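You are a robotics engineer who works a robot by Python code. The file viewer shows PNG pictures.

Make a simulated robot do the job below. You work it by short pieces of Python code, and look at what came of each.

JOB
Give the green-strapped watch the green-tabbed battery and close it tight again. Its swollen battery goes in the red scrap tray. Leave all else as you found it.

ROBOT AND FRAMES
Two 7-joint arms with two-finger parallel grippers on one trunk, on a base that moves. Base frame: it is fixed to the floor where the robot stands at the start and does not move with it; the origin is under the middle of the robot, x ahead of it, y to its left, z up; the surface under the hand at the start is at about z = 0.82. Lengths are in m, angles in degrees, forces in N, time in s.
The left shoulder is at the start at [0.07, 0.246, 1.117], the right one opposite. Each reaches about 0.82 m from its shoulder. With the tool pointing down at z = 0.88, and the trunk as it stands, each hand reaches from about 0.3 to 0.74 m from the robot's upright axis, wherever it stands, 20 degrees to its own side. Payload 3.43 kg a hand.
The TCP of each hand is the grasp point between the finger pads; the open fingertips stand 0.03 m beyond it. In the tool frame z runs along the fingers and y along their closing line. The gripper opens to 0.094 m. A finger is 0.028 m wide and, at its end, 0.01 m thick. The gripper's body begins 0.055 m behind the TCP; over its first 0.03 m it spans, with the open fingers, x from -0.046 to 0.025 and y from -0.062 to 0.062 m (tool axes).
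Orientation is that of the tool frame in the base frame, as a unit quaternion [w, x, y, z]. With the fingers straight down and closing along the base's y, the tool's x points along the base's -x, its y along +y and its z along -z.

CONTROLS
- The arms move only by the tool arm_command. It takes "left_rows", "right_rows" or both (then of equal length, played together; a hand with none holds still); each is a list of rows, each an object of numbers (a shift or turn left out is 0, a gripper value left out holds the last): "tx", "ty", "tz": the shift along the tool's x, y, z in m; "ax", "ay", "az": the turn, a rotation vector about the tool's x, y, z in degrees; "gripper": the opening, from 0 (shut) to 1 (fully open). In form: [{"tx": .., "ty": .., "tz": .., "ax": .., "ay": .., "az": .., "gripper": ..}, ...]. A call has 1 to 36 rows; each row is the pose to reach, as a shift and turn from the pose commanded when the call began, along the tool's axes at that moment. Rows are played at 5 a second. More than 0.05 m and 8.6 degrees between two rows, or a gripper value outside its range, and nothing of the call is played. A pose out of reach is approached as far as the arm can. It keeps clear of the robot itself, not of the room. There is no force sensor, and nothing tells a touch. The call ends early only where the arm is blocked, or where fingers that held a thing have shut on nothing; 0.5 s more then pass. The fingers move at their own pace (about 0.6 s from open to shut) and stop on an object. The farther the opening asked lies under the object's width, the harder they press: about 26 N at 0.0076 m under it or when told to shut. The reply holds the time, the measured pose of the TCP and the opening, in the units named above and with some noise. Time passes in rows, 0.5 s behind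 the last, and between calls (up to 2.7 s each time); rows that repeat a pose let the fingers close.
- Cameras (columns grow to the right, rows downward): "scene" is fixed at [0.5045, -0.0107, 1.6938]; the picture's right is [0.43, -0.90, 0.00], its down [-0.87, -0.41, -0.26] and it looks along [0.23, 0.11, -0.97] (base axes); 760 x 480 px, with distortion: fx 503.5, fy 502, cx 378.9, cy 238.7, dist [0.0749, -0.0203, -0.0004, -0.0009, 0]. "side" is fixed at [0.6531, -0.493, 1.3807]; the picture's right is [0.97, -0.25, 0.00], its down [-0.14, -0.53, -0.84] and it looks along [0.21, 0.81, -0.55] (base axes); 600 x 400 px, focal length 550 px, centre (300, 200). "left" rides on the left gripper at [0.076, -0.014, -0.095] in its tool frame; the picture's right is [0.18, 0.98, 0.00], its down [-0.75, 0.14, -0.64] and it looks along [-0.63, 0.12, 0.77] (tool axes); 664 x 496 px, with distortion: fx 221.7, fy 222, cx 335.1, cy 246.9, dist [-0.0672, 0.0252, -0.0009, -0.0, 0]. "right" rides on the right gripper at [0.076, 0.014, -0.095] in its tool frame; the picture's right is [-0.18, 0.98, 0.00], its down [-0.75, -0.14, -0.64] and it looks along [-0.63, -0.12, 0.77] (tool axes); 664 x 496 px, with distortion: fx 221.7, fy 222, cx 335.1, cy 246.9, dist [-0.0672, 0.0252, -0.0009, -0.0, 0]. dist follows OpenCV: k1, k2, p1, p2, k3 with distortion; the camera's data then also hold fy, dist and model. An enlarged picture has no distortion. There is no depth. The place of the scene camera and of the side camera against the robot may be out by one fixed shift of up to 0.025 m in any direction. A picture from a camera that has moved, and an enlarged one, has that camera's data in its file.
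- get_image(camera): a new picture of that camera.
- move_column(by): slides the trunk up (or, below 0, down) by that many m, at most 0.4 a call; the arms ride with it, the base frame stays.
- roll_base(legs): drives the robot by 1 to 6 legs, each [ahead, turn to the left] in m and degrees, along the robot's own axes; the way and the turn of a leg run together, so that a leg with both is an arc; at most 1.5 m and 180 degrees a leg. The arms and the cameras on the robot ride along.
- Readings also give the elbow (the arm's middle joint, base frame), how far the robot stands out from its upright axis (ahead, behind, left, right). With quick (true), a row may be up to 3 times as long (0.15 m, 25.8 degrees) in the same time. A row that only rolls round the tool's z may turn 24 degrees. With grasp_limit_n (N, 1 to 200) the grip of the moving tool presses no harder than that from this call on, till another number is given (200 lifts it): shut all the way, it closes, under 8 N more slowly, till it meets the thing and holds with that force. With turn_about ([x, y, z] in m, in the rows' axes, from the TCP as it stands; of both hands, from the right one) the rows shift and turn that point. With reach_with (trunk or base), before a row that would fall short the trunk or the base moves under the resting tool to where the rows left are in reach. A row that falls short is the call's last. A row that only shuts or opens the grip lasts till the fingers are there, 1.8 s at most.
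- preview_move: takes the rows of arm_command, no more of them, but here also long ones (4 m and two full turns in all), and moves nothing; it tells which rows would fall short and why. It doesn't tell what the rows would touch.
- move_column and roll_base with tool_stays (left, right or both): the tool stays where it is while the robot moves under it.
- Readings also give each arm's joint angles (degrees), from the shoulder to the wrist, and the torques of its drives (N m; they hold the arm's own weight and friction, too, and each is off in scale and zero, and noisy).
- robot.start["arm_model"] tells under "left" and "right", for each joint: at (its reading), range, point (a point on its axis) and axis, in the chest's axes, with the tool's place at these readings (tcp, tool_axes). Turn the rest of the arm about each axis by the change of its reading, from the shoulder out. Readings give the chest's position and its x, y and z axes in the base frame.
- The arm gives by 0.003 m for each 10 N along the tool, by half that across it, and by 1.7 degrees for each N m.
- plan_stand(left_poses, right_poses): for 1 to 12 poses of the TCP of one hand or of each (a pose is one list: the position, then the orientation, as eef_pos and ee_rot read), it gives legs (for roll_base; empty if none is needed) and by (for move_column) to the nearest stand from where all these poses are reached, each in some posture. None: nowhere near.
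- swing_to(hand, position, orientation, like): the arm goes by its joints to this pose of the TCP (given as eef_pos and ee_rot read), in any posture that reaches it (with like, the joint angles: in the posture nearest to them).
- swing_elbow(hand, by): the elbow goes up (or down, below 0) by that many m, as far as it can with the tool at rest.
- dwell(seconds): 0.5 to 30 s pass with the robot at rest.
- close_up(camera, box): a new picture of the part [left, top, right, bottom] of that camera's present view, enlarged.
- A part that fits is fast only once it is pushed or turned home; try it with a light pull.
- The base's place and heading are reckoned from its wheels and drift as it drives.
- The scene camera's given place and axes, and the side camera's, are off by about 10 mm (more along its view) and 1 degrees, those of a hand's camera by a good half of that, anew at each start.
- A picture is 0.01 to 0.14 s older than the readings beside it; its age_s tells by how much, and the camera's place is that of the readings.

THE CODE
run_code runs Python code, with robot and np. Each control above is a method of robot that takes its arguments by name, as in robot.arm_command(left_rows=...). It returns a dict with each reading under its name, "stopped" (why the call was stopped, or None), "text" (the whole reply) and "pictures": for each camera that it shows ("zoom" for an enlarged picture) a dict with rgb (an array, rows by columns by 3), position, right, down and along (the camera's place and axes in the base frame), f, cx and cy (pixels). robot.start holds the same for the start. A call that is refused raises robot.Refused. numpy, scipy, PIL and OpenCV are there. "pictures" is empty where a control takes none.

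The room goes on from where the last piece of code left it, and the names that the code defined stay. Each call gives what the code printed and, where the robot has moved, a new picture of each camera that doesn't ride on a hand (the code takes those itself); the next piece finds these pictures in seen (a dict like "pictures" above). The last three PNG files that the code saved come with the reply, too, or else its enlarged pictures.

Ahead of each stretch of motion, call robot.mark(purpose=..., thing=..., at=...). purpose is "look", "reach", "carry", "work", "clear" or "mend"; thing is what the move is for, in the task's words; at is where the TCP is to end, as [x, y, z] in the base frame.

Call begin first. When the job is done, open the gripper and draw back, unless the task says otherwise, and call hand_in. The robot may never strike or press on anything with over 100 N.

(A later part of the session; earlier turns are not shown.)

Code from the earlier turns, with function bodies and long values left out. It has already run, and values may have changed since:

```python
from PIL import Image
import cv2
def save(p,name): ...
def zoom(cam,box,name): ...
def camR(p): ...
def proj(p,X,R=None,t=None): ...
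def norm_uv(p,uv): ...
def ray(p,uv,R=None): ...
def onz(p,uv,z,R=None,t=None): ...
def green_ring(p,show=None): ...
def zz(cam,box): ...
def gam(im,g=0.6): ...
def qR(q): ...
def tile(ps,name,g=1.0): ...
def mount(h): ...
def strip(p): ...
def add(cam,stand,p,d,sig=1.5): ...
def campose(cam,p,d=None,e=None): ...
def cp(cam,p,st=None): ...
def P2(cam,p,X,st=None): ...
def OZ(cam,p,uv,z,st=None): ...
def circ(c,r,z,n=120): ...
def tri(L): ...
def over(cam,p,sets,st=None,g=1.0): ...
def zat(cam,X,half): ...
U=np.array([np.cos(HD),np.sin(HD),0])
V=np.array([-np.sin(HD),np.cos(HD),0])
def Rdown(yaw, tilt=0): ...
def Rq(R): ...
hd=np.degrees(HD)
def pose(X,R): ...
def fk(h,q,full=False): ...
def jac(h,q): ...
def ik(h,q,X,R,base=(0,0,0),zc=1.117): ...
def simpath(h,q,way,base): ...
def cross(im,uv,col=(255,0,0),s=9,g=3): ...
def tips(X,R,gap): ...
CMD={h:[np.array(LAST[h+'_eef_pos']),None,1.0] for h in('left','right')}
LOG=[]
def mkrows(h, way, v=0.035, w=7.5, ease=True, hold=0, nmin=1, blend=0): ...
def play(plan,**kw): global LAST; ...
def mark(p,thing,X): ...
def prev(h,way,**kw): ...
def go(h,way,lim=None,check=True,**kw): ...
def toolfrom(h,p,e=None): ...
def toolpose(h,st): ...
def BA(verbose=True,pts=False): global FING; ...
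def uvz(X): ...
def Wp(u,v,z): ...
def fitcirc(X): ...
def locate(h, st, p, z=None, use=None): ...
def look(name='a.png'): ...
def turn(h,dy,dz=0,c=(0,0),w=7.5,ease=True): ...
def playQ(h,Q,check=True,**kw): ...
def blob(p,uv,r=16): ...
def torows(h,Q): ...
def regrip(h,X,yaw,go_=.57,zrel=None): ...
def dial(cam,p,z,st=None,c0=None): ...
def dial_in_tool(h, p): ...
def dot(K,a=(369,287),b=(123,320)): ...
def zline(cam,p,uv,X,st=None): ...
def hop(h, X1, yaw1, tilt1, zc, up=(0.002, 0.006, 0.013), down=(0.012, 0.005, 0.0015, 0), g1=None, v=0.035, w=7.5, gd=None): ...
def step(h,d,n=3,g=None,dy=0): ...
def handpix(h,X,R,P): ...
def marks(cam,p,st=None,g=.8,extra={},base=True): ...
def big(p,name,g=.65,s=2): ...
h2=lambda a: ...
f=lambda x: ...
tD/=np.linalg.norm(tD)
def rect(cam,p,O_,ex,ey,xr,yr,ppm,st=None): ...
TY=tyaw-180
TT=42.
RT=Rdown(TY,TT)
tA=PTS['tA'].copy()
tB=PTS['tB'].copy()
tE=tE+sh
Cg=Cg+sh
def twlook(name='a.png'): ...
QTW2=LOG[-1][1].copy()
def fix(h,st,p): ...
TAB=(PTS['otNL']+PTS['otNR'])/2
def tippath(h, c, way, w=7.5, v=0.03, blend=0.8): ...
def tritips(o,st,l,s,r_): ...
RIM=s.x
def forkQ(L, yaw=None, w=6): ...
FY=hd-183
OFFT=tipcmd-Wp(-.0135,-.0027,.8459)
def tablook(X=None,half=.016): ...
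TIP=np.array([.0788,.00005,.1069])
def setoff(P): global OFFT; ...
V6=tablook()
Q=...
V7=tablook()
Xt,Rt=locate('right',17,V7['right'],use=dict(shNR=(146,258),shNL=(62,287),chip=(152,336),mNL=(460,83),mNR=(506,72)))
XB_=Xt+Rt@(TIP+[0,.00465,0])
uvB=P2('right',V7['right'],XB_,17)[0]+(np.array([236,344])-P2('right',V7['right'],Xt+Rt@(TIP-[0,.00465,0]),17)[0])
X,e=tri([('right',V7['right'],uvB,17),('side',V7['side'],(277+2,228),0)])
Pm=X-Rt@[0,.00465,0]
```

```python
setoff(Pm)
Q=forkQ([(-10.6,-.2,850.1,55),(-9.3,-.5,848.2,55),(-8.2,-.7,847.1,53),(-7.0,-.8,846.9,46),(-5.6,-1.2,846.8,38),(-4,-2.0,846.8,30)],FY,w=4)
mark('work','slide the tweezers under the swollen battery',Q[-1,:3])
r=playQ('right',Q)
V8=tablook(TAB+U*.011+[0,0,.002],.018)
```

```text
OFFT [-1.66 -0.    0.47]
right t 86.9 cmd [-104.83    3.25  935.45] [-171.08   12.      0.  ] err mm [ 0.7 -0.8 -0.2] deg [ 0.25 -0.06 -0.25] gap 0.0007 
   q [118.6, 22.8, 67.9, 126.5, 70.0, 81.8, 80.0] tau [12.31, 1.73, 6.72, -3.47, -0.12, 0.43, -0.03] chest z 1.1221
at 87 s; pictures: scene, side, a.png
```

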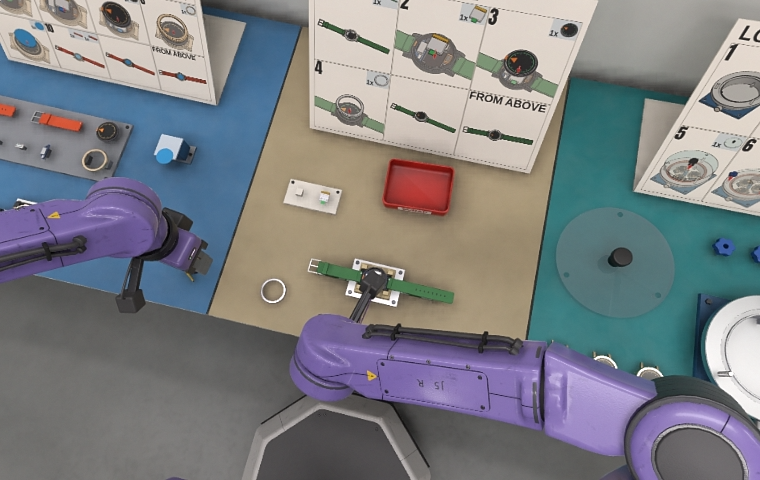

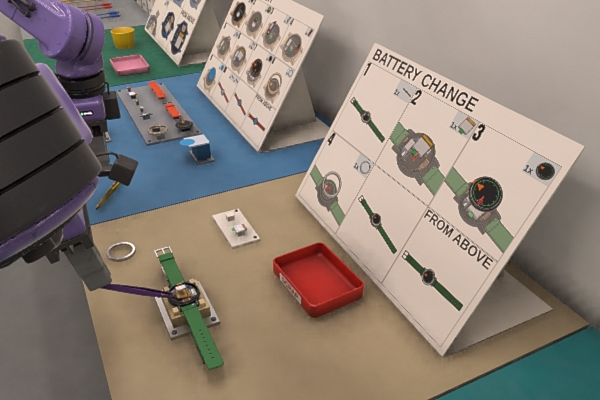

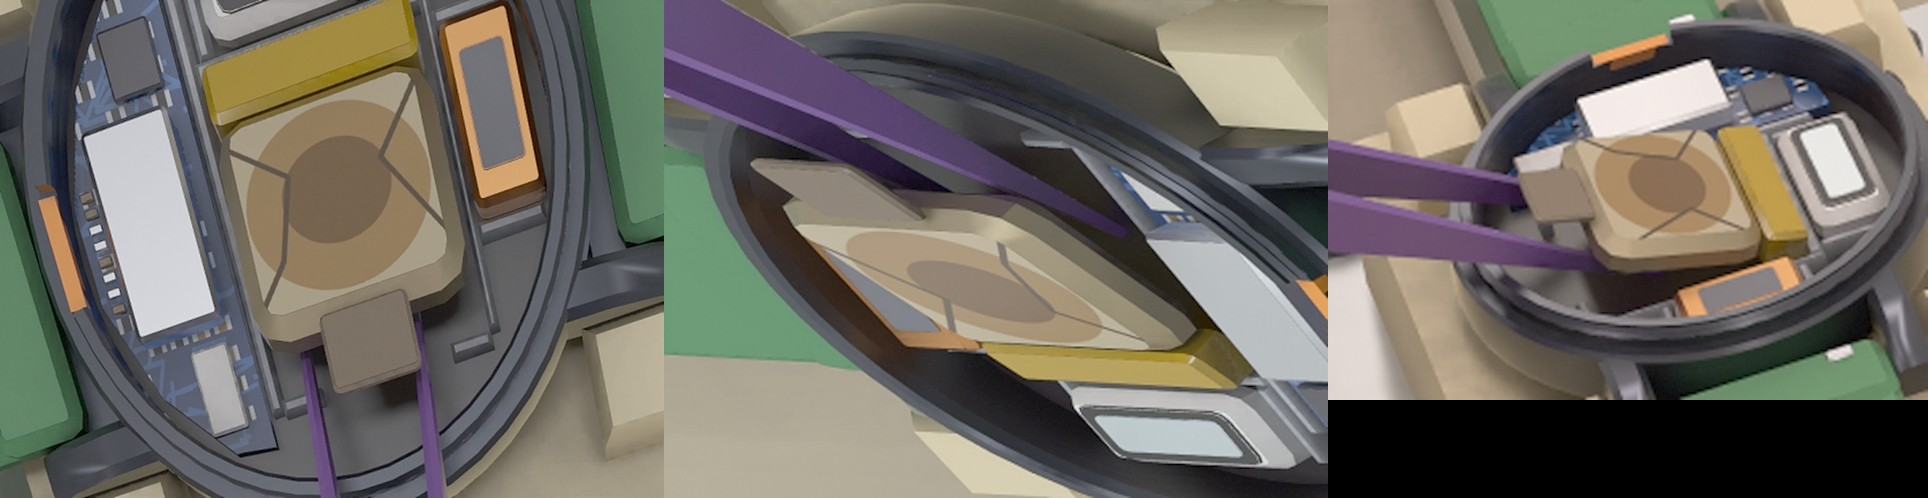

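```python
Xt,Rt=locate('right',18,V8['right'],use=dict(shNR=(215,313),shNL=(138,338),shFR=(165,107),shFL=(84,131),chip=(221,390),mNL=(484,171),mNR=(526,160),mFL=(458,47),mFR=(502,36)))
print('model mid',uvz(Xt+Rt@TIP))
locate('left',18,V8['left'],use=dict(shNR=(484,240),spk=(496,438),stub=(360,141)))
uvA=P2('right',V8['right'],Xt+Rt@(TIP-[0,.00465,0]),18)[0]
X,e=tri([('right',V8['right'],uvA,18),('left',V8['left'],(463,233),18)]); Pm=X+Rt@[0,.00465,0]; print(uvz(Pm),e)
print('blades',uvz(OZ('right',V8['right'],[(307,356),(417,320)],.852,18)))
for n,a,b in[('cR',(381,157),(364,207)),('cL',(288,179),(350,160))]: print(n,uvz(tri([('right',V8['right'],a,18),('side',V8['side'],np.array(b)+[2,0],0)])[0]))
```

```text
model mid [[ -4.65  -2.07 847.57]]
[[ -4.26  -1.91 846.08]] [np.float64(0.01), np.float64(0.01)]
blades [[-10.83   2.67 852.  ]
 [-10.9   -6.36 852.  ]]
cR [[ -1.05  -6.44 852.61]]
cL [[ -0.28   0.83 852.01]]
at 87 s; pictures: none, as the robot has not moved
```

```python
setoff(Pm)
Q=forkQ([(-3,-2.1,846.6,27.5),(-1.2,-2.4,846.7,25),(.8,-2.7,846.7,23),(2.6,-2.9,846.7,21.5),(3.6,-3.0,846.7,21)],FY,w=4)
r=playQ('right',Q,check=False)
V9=tablook(TAB+U*.011+[0,0,.002],.018)
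```

```text
OFFT [-1.41 -0.09  1.18]
right t 88.5 cmd [-109.53    2.82  919.44] [-171.08   21.      0.  ] err mm [-0.3  0.6  0.2] deg [ 0.37 -0.01 -0.22] gap 0.0007 
   q [119.8, 19.1, 64.6, 131.2, 58.3, 81.0, 91.9] tau [11.62, 3.0, 5.54, -2.63, -0.45, 0.24, 0.11] chest z 1.1221
at 89 s; pictures: scene, side, a.png
```

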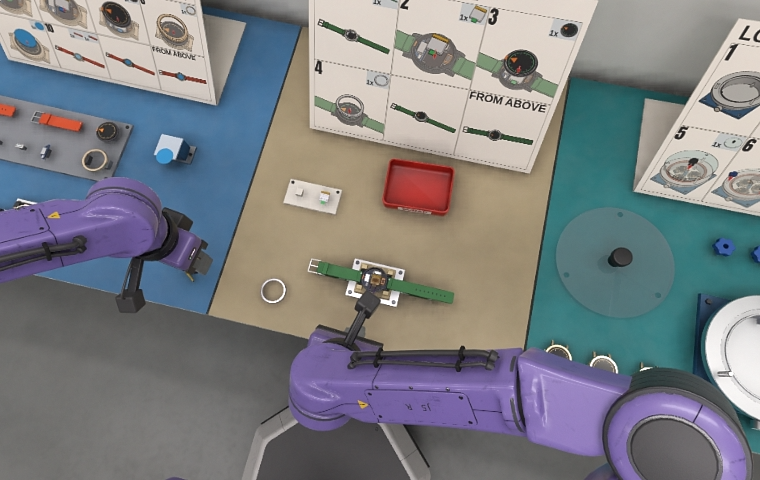

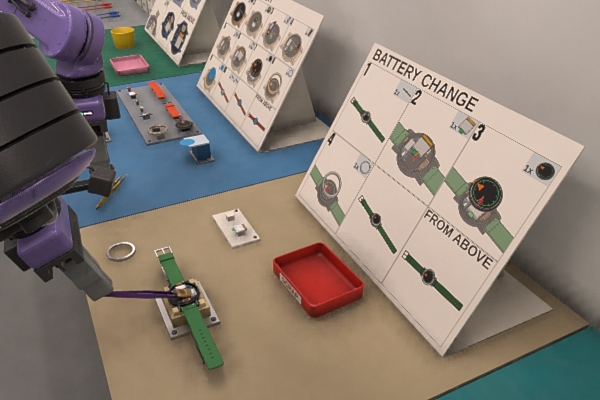

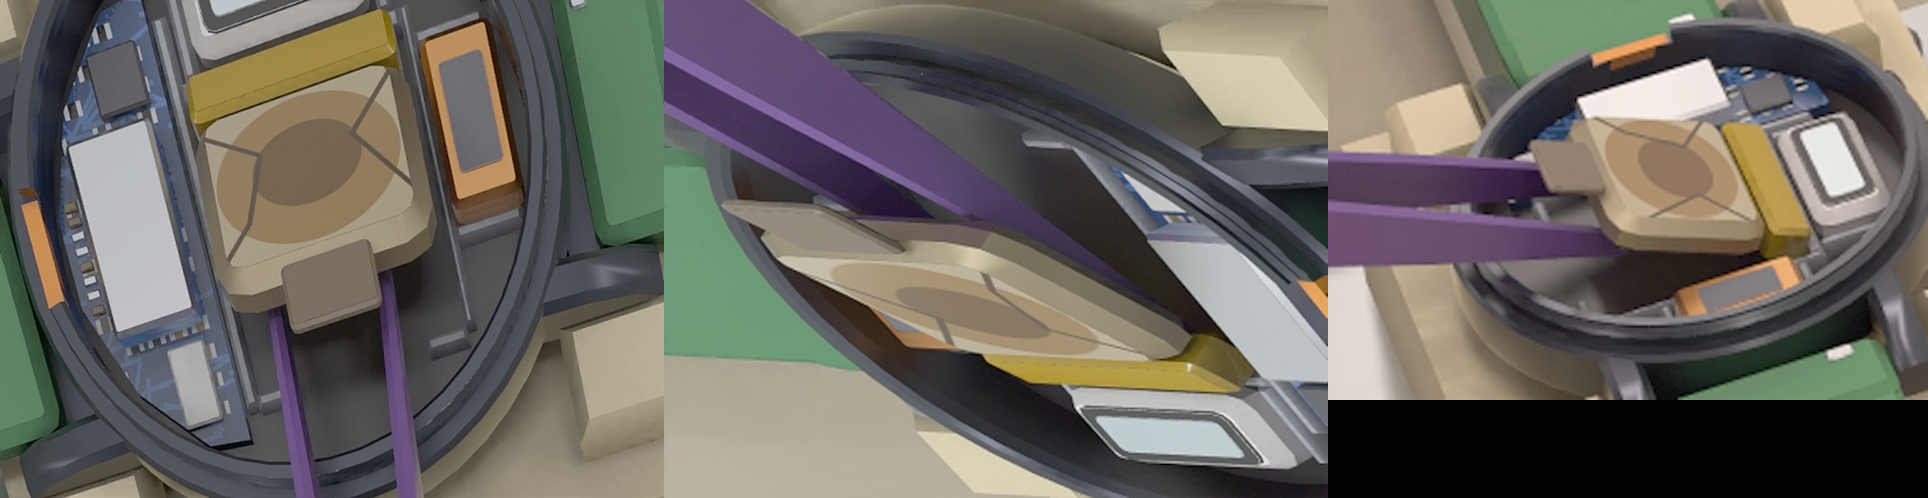

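```python
Q=forkQ([(3.8,-3,847.4,19.5),(4,-3,848.8,16),(4.1,-3,850.5,12),(4,-3,852.5,8),(3.8,-3,855,4),(3.8,-3,858.5,1),(3.8,-3,862,-1),(3.8,-3,864,-1.5)],FY,w=4.1)
mark('carry','swollen battery',Q[-1,:3])
r=playQ('right',Q)
V10=tablook(TAB+U*.013+[0,0,.012],.022)
TR={c:zat(c,Wp(.187,-.035,.835),.06) for c in('scene','side','left')}; tile([TR['scene'],TR['side']],'b.png',.8); tile([TR['left']],'c.png',.8)
```

```text
right t 90.4 cmd [-128.17    3.81  888.48] [-171.08   43.5     0.  ] err mm [0.6 1.7 2.1] deg [ 0.14  0.21 -0.34] gap 0.0007 
   q [122.6, 0.2, 56.8, 137.3, 31.4, 93.2, 118.5] tau [9.85, 3.97, 4.16, -1.92, -0.49, 0.77, 0.15] chest z 1.1221
at 90 s; pictures: scene, side, a.png, b.png, c.png
```

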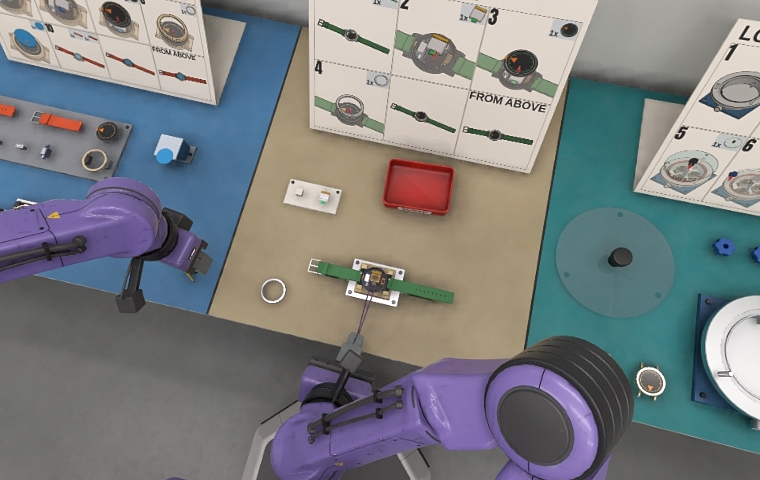

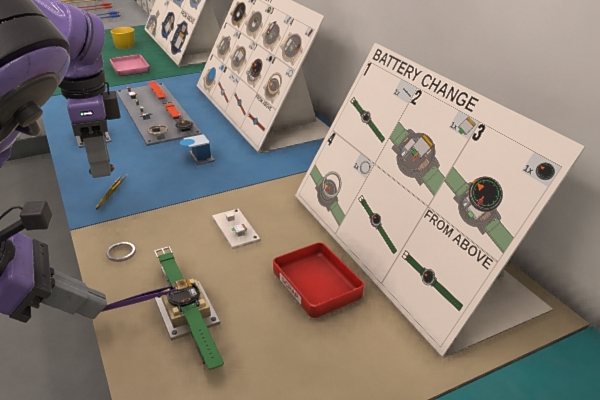

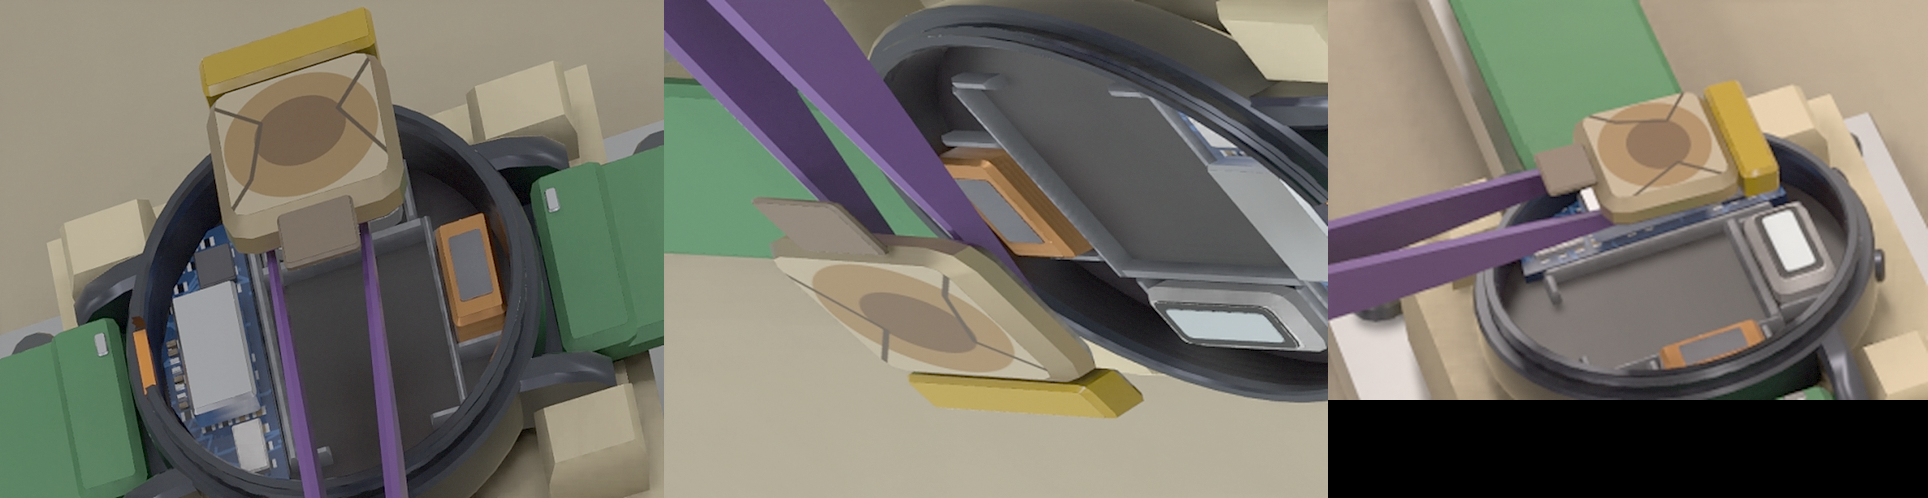

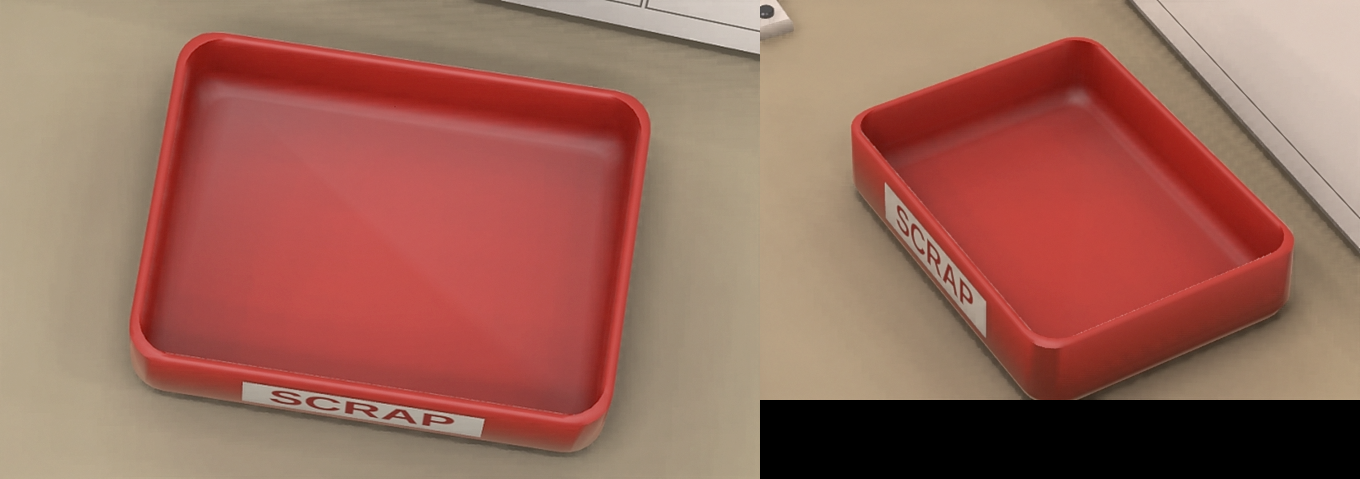

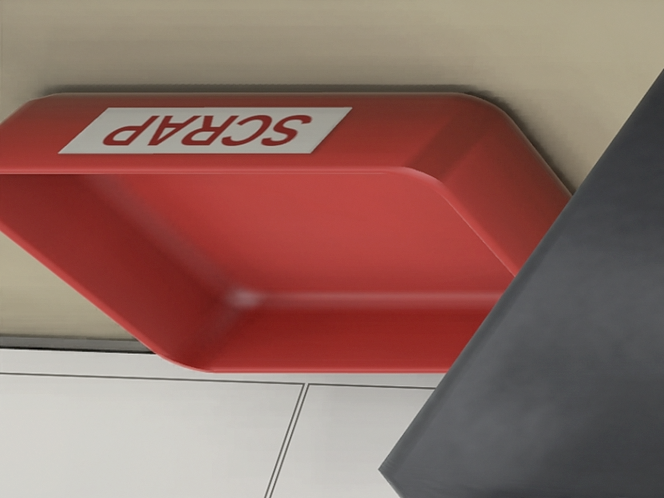

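```python
for a,b in[((597,418),(286,345)),((139,343),(97,122)),((639,102),(528,240)),((194,44),(316,40))]:
    X,e=tri([('scene',TR['scene'],a),('side',TR['side'],b)]); print(uvz(X),e)
tp=lambda u,v,z:Wp(u/1000,v/1000,z/1000)+OFFT
Q=tippath('right',TIP,[(tp(30,-7,876),FY,43.5),(tp(165,-32,868),FY,38),(tp(196,-36,848),FY,29)],w=3,v=.014,blend=1.2)
Q0=Q.copy()
print(len(Q)); 
for q in Q: R=Rdown(q[3],q[4]); print(uvz(q[:3]+R@TIP)[0],uvz(q[:3]+R@[-.014,0,.03])[0],round(42-q[4],1))
```

```text
[[149.68 -96.75 844.55]] [np.float64(0.1), np.float64(0.1)]
[[143.78  17.12 842.85]] [np.float64(0.1), np.float64(0.1)]
[[232.93 -90.39 845.28]] [np.float64(0.59), np.float64(0.59)]
[[223.58  21.91 844.45]] [np.float64(0.78), np.float64(0.78)]
17
[  6.53  -3.73 866.88] [-113.55    2.61  858.81] -1.5
[ 14.87  -5.04 870.08] [-105.22    1.3   862.11] -1.4
[ 27.74  -7.15 873.74] [-92.38  -0.8  866.15] -1.3
[ 40.98  -9.45 875.4 ] [-79.18  -3.1  868.53] -0.9
[ 54.31 -11.86 875.46] [-65.91  -5.51 869.59] -0.4
[ 67.62 -14.31 874.85] [-52.64  -7.96 870.09] 0.1
[ 80.92 -16.78 874.08] [-39.38 -10.42 870.46] 0.6
[ 94.22 -19.24 873.3 ] [-26.11 -12.88 870.82] 1.2
[107.52 -21.7  872.51] [-12.82 -15.35 871.17] 1.7
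[120.83 -24.16 871.71] [  0.47 -17.81 871.52] 2.3
[134.12 -26.62 870.82] [ 13.77 -20.26 871.86] 2.8
[147.39 -29.02 869.49] [ 27.07 -22.67 872.15] 3.6
[160.47 -31.26 866.82] [ 40.24 -24.91 872.3 ] 5.0
[172.96 -33.18 861.96] [ 53.04 -26.85 872.19] 7.2
[184.31 -34.74 855.63] [ 65.06 -28.44 871.87] 10.1
[191.2  -35.64 851.33] [ 72.56 -29.38 871.6 ] 12.0
[194.59 -36.09 849.18] [ 76.31 -29.84 871.45] 13.0
at 90 s; pictures: none, as the robot has not moved
```

```python
def fq(u,v,z,al,y=None):
    y=FY if y is None else y; return np.r_[tp(u,v,z)-Rdown(y,42-al)@TIP,y,42-al,0]
Q=np.vstack([Q0[:15]]+[fq(*a) for a in[(194,-35.7,848,13.5),(198,-36,841,18),(200,-36,834,23),(201,-36,828.5,27.5),(201,-36,825,30.5),(201,-36,823.6,32)]])
mark('carry','swollen battery to the red scrap tray',Q[-1,:3])
r=playQ('right',Q)
V11=tablook(Wp(.196,-.036,.826),.025)
```

```text
right t 95.1 cmd [103.56 -31.   916.38] [-171.08   10.      0.  ] err mm [0.1 0.1 2.8] deg [ 0.42 -0.33 -0.25] gap 0.0007 
   q [112.2, 16.9, 57.9, 84.7, 84.5, 74.9, 43.3] tau [16.16, 1.42, 7.14, -4.13, -0.1, 0.34, 0.09] chest z 1.1224
at 95 s; pictures: scene, side, a.png
```

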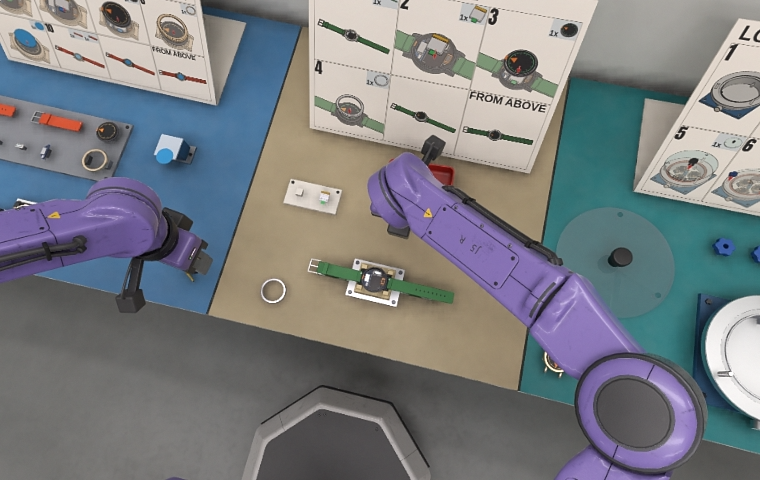

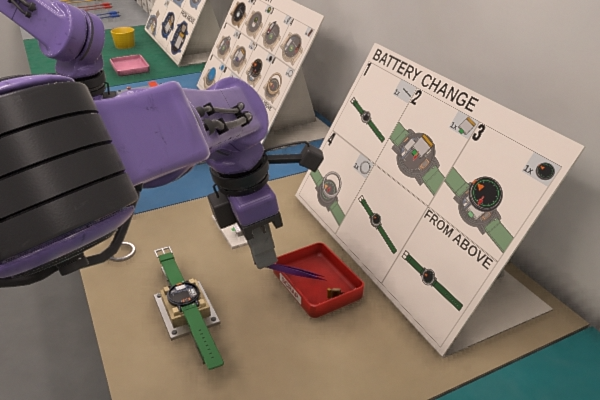

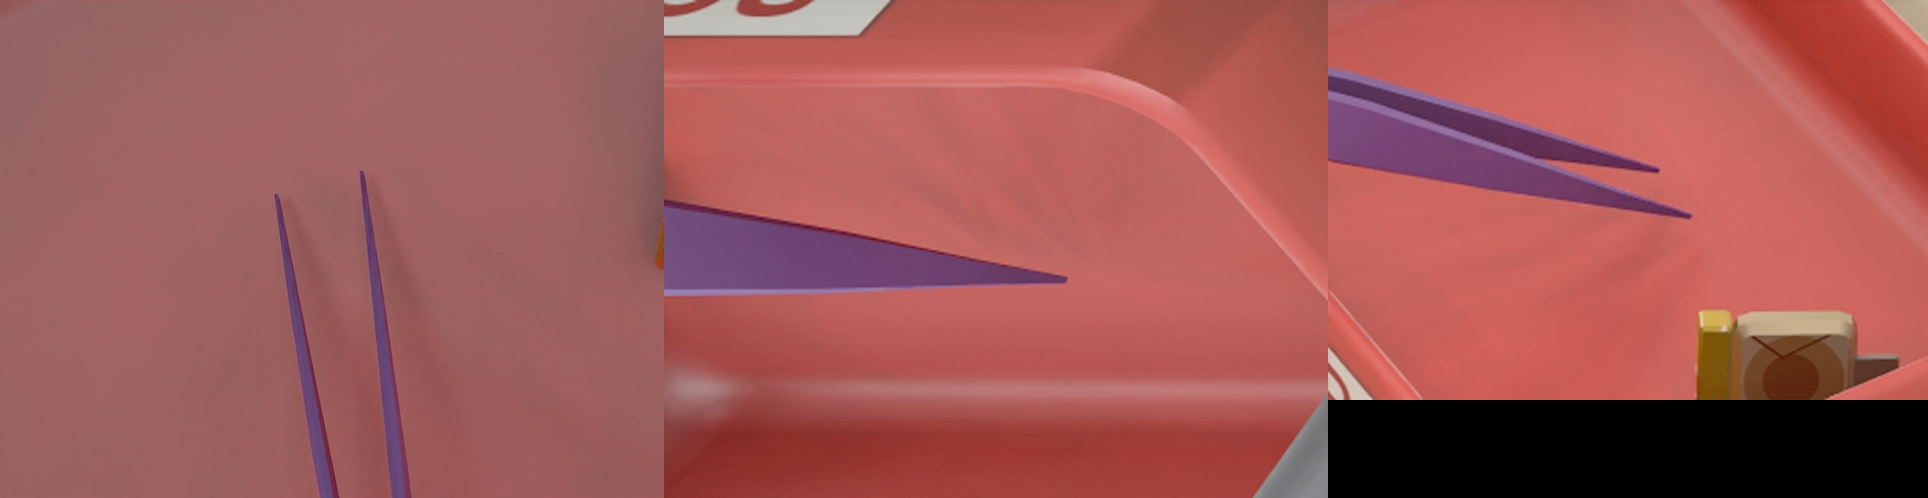

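```python
th=QTW2[:3]+RT@TIP
Q=tippath('right',TIP,[(tp(196,-42,866),FY-2,17),(th+V*.012+[0,0,.042],TY+1,39),(th+[0,0,.012],TY,TT)],w=5,v=.02,blend=.7)
Q=np.vstack([Q[:-1]]+[np.r_[QTW2[:3]+[0,0,dz],TY,TT,0] for dz in(.008,.003,.0005,0)])
for q in Q: R=Rdown(q[3],q[4]); print(uvz(q[:3]+R@TIP)[0],uvz(q[:3]+R@[-.014,0,.03])[0],round(42-q[4],1))
mark('carry','tweezers back to their place',Q[-1,:3])
r=playQ('right',Q)
b=zat('side',Cg+tD*.012,.045); c=zat('left',Cg+tD*.012,.06); ex=dict(tA=tA,tB=tB,tE=tE); tile([marks('side',b,0,.7,ex,False),marks('left',c,18,.7,ex,False)],'a.png')
NB={c:zat(c,Wp(.128,.124,.837),.014) for c in('scene','side','right')}; tile([NB['scene'],NB['side']],'b.png',1.1); tile([NB['right'],zat('side',Wp(.2,-.07,.83),.03)],'c.png',.8)
```

```text
[198.85 -36.99 831.05] [ 93.22 -30.85 888.76] 31.0
[197.31 -38.99 843.54] [ 89.7  -31.58 897.31] 28.8
[194.02 -45.85 860.73] [ 83.32 -35.57 907.26] 25.1
[188.96 -62.15 866.22] [ 75.62 -47.24 904.42] 20.8
[183.73 -80.53 866.19] [ 68.76 -60.71 896.45] 16.9
[178.53 -98.92 865.72] [ 62.7  -74.17 888.02] 13.0
[ 173.34 -117.3   865.18] [ 57.39 -87.68 879.42] 9.1
[ 168.37 -135.59  862.99] [  53.   -101.26  869.08] 5.3
[ 165.5  -150.13  851.71] [  51.   -112.51  850.99] 2.0
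[ 165.15 -155.9   840.36] [  51.06 -117.24  836.72] 0.6
[ 165.1  -158.41  830.51] [  51.2  -119.33  825.56] 0.0
[ 165.1  -158.41  825.51] [  51.2  -119.33  820.56] 0.0
[ 165.1  -158.41  823.01] [  51.2  -119.33  818.06] 0.0
[ 165.1  -158.41  822.51] [  51.2  -119.33  817.56] 0.0
right t 98.2 cmd [  42.05 -116.19  849.22] [-186.99   42.      0.  ] err mm [ 0.4 -0.4  2.8] deg [ 0.13 -0.03 -0.08] gap 0.0007 
   q [118.4, 19.9, 38.7, 118.6, 31.3, 74.2, 110.5] tau [11.8, 0.93, 3.98, -1.61, -0.07, 0.58, 0.19] chest z 1.121
side tA [572.9 146.3]; side tB [581.7 177.5]; side tE [ 25.3 219.2]; 
left tA [306.1 414.2]; left tB [263.8 406.1]; left tE [56.8 66. ];
at 98 s; pictures: scene, side, a.png, b.png, c.png
```

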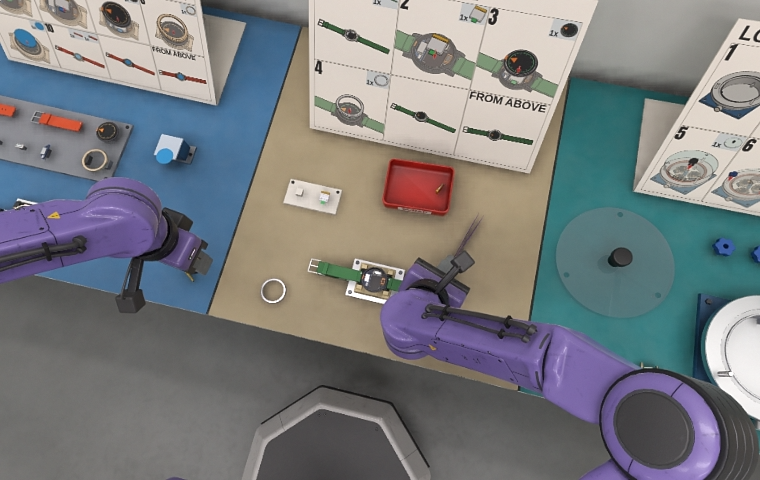

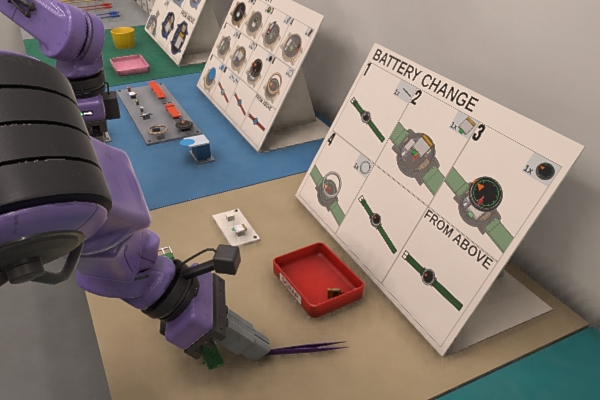

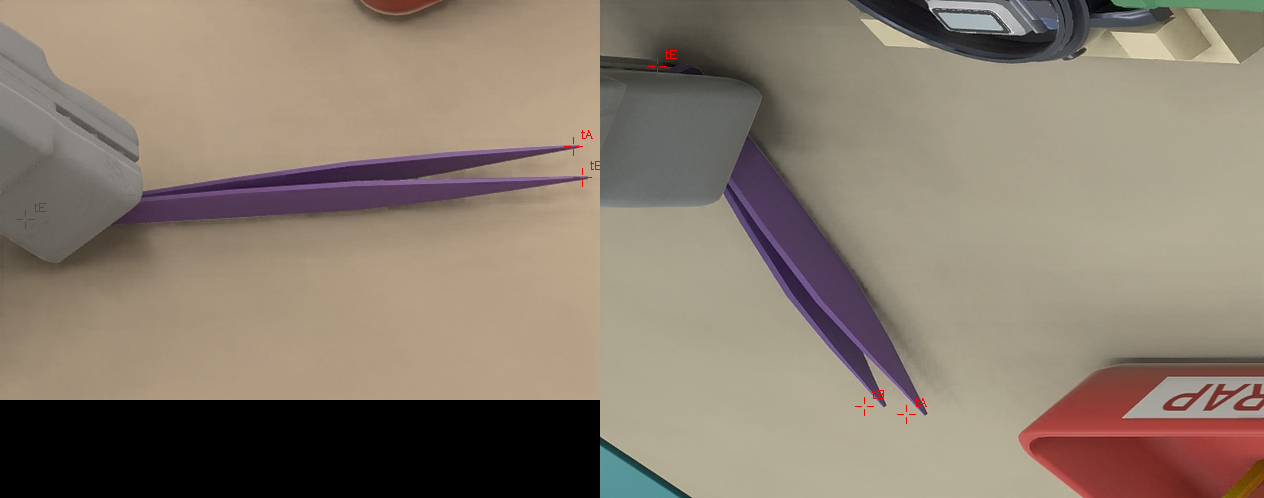

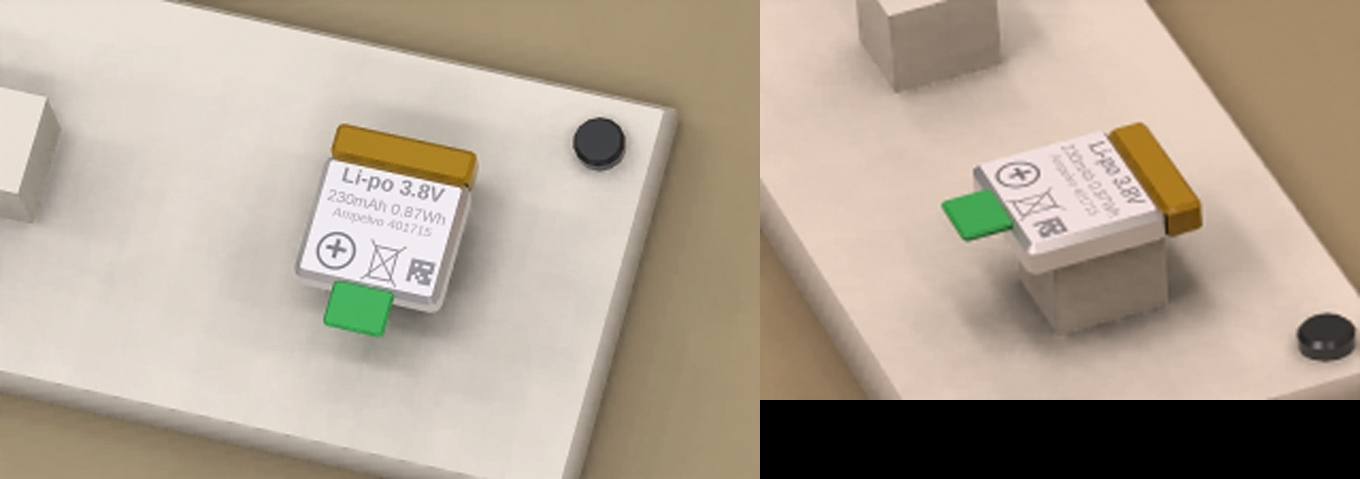

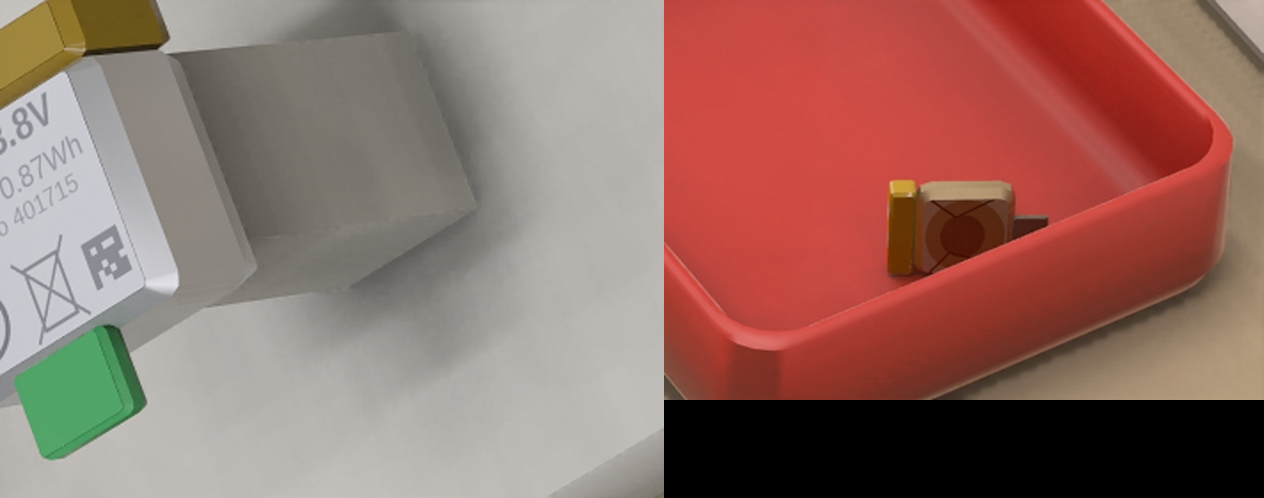

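```python
BF={}
for n,a,b in[('plus',(335,249),(257,174)),('lFL',(334,160),(347,132)),('lFR',(464,187),(397,207)),('lNR',(432,296),(275,245)),('lNL',(302,268),(226,167))]:
    X,e=tri([('scene',NB['scene'],a),('side',NB['side'],b)]); BF[n]=X; print(n,uvz(X),e)
BC=np.mean([BF[n] for n in('lFL','lFR','lNR','lNL')],axis=0); print(uvz(BC))
E0={c:zat(c,RIM[:3]-[0,0,.004],.022) for c in('scene','left')}
def grid(im,xr,yr,ppm,stp=2):
    im=np.ascontiguousarray(im)
    for x in range(int(np.ceil(xr[0]/stp))*stp,int(xr[1]),stp):
        px=int((x-xr[0])*ppm); cv2.line(im,(px,0),(px,10),(255,0,0)); cv2.putText(im,str(-x),(px-8,22),0,.35,(255,0,0))
    for y in range(int(np.ceil(yr[0]/stp))*stp,int(yr[1]),stp):
        py=int((yr[1]-y)*ppm)-1; cv2.line(im,(0,py),(10,py),(255,0,0)); cv2.putText(im,str(y),(12,py+4),0,.35,(255,0,0))
    return im
a=grid(gam(rect('scene',E0['scene'],Wp(0,0,.8477),-V,U,(-14,18),(-20,14),20),.6),(-14,18),(-20,14),20)
b=grid(gam(rect('scene',NB['scene'],BC-[0,0,.0006],-V,U,(-14,14),(-17,17),20),1.2),(-14,14),(-17,17),20)
Image.fromarray(np.hstack([a,b])).save('a.png'); tile([E0['scene'],E0['left']],'b.png',.6)
```

```text
plus [[125.37 129.13 837.11]] [np.float64(0.07), np.float64(0.07)]
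lFL [[136.1  132.09 836.93]] [np.float64(0.22), np.float64(0.22)]
lFR [[135.77 116.64 837.67]] [np.float64(0.02), np.float64(0.02)]
lNR [[122.54 116.93 836.98]] [np.float64(0.04), np.float64(0.04)]
lNL [[122.83 132.29 836.6 ]] [np.float64(0.27), np.float64(0.27)]
[[129.31 124.49 837.05]]
at 98 s; pictures: a.png, b.png
```

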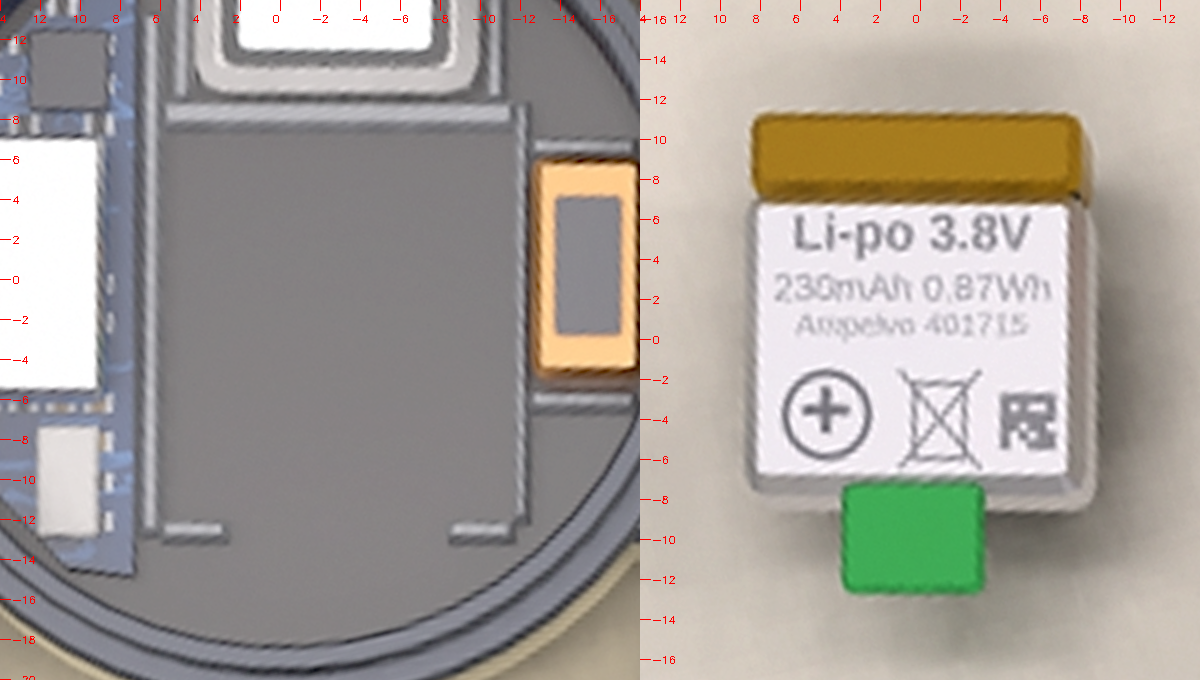

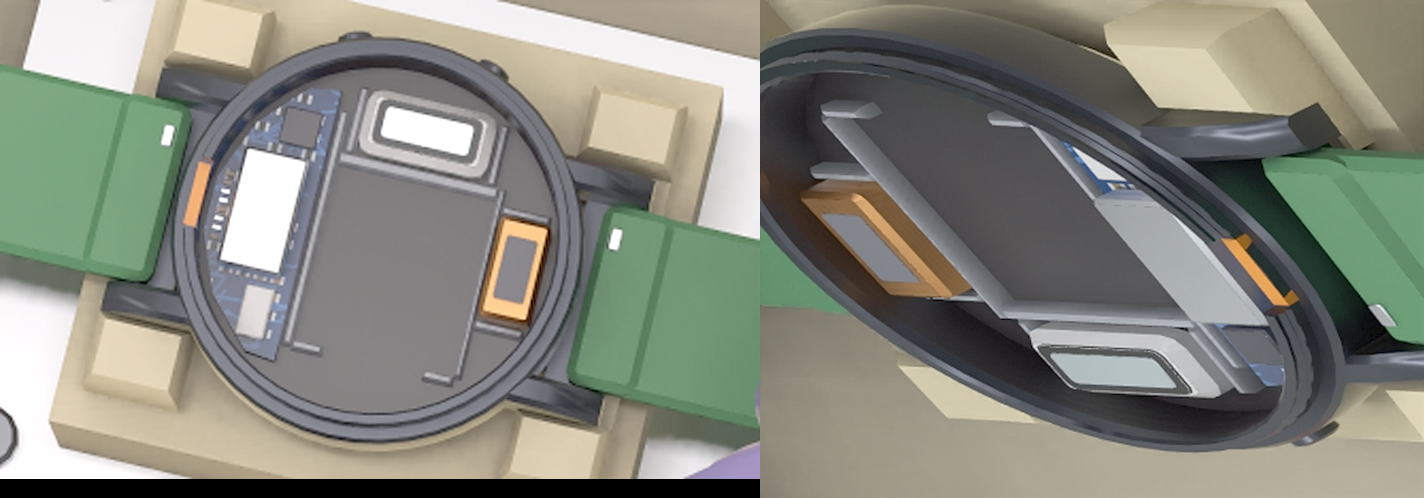

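```python
BCEN=BC+U*.0018
XN=BCEN+[0,0,.030+.005-.0025]
q=LOG[-1][1].copy(); q[5]=.15; CMD['right'][2]=.15
Q=hop('right',XN,hd-180,0,.925,up=(.004,.014,.03),down=(.012,.004,0),g1=.27,v=.04); CMD['right'][2]=0; Q=np.vstack([q,Q])
for q in Q: R=Rdown(q[3],q[4]); print(uvz(q[:3]+R@[-.014,0,.03])[0],q[3:].round(2))
print(robot.preview_move(right_rows=torows('right',np.vstack([Q,Q[-1]-[0,0,.008,0,0,0]])))['text'])
```

```text
[  51.2  -119.33  817.56] [-186.99   42.      0.15]
[  51.2  -119.33  821.56] [-186.99   42.      0.15]
[  51.2  -119.33  831.56] [-186.99   42.      0.15]
[  51.2  -119.33  847.56] [-186.99   42.      0.15]
[  55.63 -103.89  865.19] [-186.02   39.85    0.21]
[ 61.61 -78.95 878.04] [-183.6    34.46    0.27]
[ 69.8  -47.91 886.72] [-181.17   29.08    0.27]
[ 79.32 -13.31 891.25] [-178.75   23.69    0.27]
[ 89.27  22.3  891.67] [-176.32   18.31    0.27]
[ 98.75  56.38 887.97] [-173.9    12.92    0.27]
[106.87  86.38 880.19] [-171.47    7.54    0.27]
[112.73 109.8  868.32] [-169.05    2.15    0.27]
[117.11 124.49 851.55] [-168.08    0.      0.27]
[117.11 124.49 843.55] [-168.08    0.      0.27]
[117.11 124.49 839.55] [-168.08    0.      0.27]
right hand would fall short: row 13, 14, 15, 16 (row 13: joint 2 at its end (1 is at the shoulder); short by 0.006 m and 1.0 degrees; no clear posture reaches the last pose from here; it does with the base 0.1 m ahead and 0.0 to the left; it does with the tool turned by [25.0, -16.0, 0.0] degrees about the base axes; with reach_with the robot looks for a place from which the rows are in reach)
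at 98 s; pictures: scene, side
```

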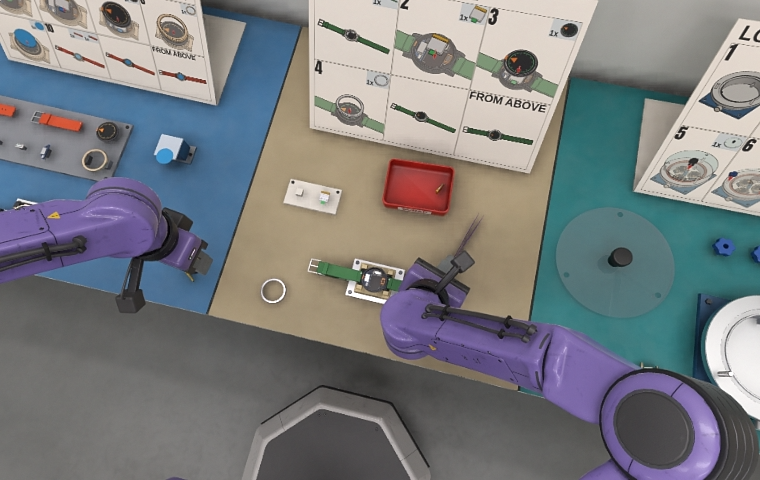

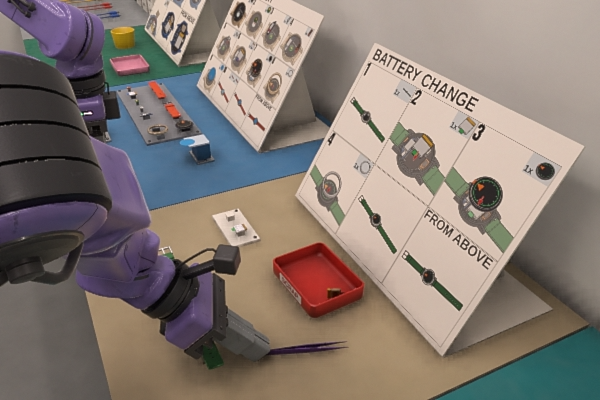

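```python
def planB(tilt,uc):
    R=Rdown(hd-180,tilt); X=BCEN+U*uc+[0,0,.004-.0025]-R@[-.014,0,.03]
    q=LOG[-1][1].copy(); q[5]=.15; CMD['right'][2]=.15
    Q=hop('right',X,hd-180,tilt,.925,up=(.004,.014,.03),down=(.012,.004,0),g1=.27,v=.04); CMD['right'][2]=0; return np.vstack([q,Q])
for t in(4,6,8,10,13,16):
    Q=planB(t,-.009); print(t,robot.preview_move(right_rows=torows('right',np.vstack([Q,Q[-1]-[0,0,.008,0,0,0]])))['text'][:150])
```

```text
4 every row is in reach
6 every row is in reach
8 every row is in reach
10 every row is in reach
13 every row is in reach
16 every row is in reach
at 98 s; pictures: scene, side
```

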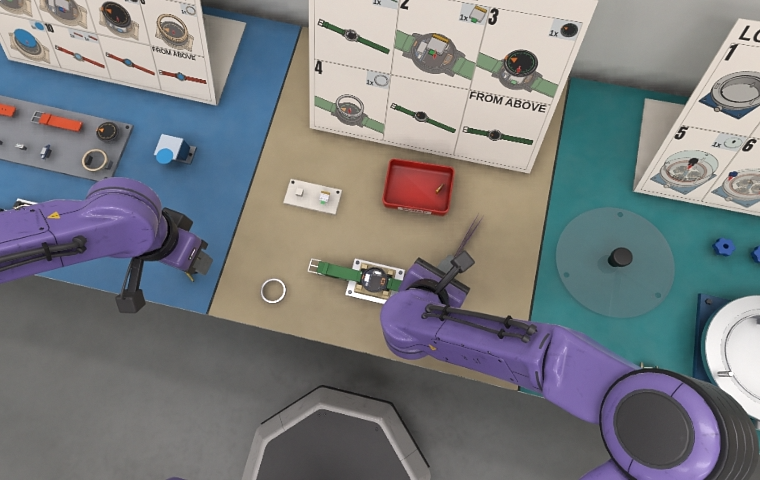

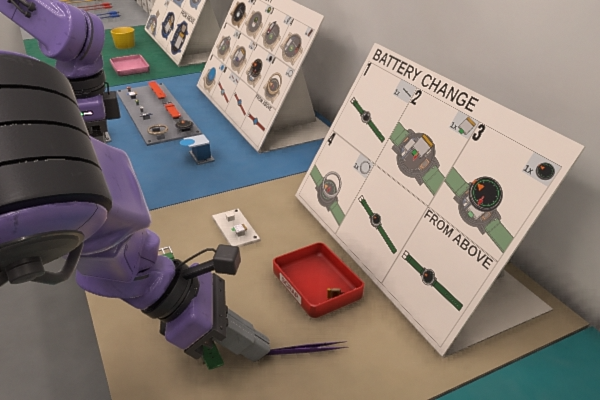

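```python
Q=planB(4,-.010)
mark('reach','green-tabbed battery',Q[-1,:3]-[0,0,.006])
r=playQ('right',Q,check=False)
H1=zat('right',BCEN+V*.012,.035); H2=zat('side',BCEN+[0,0,.003],.018); BOXB=[300,180,380,240]; H3=zz('right',BOXB)
Xt,Rt=toolfrom('right',H1); T=tips(Xt,Rt,r['right_finger_gap'])
tile([marks('right',H1),marks('side',H2,0,extra=T,base=False),marks('right',H3,extra=dict(T,**BF))],'a.png')
```

```text
right t 102.0 cmd [132.99 124.49 869.45] [-168.08    4.      0.27] err mm [-0.1  0.8  2.6] deg [ 0.29 -0.12  0.03] gap 0.025 
   q [91.7, -21.4, 60.7, 26.7, 88.6, 89.6, 19.2] tau [18.05, 1.18, 3.1, -4.51, -0.15, 0.16, 0.19] chest z 1.1209
right pFL [ 54.9 252.2]; right pFR [126.1 238.8]; right pNL [ 87.3 317.9]; right pNR [156.  307.5]; right sR [529.   60.2]; right tabL [414.2 327.3]; right tabR [460.4 319.6]; 
side T++ [508.7 190.9]; side T+- [410.8  56.5]; side T-+ [256.4 279.3]; side T-- [163.1 141.5]; 
right tabL [278.7 479.4]; right tabR [362.5 465.6]; right T++ [411.   94.8]; right T+- [ 38.1 163.8]; right T-+ [466.2 414.6]; right T-- [136.8 467.9]; right plus [242.9 390.1]; right lFL [175.9 277.3]; right lFR [374.5 251.5]; right lNR [399.  394.9]; right lNL [211.9 419.4];
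at 102 s; pictures: scene, side, a.png
```

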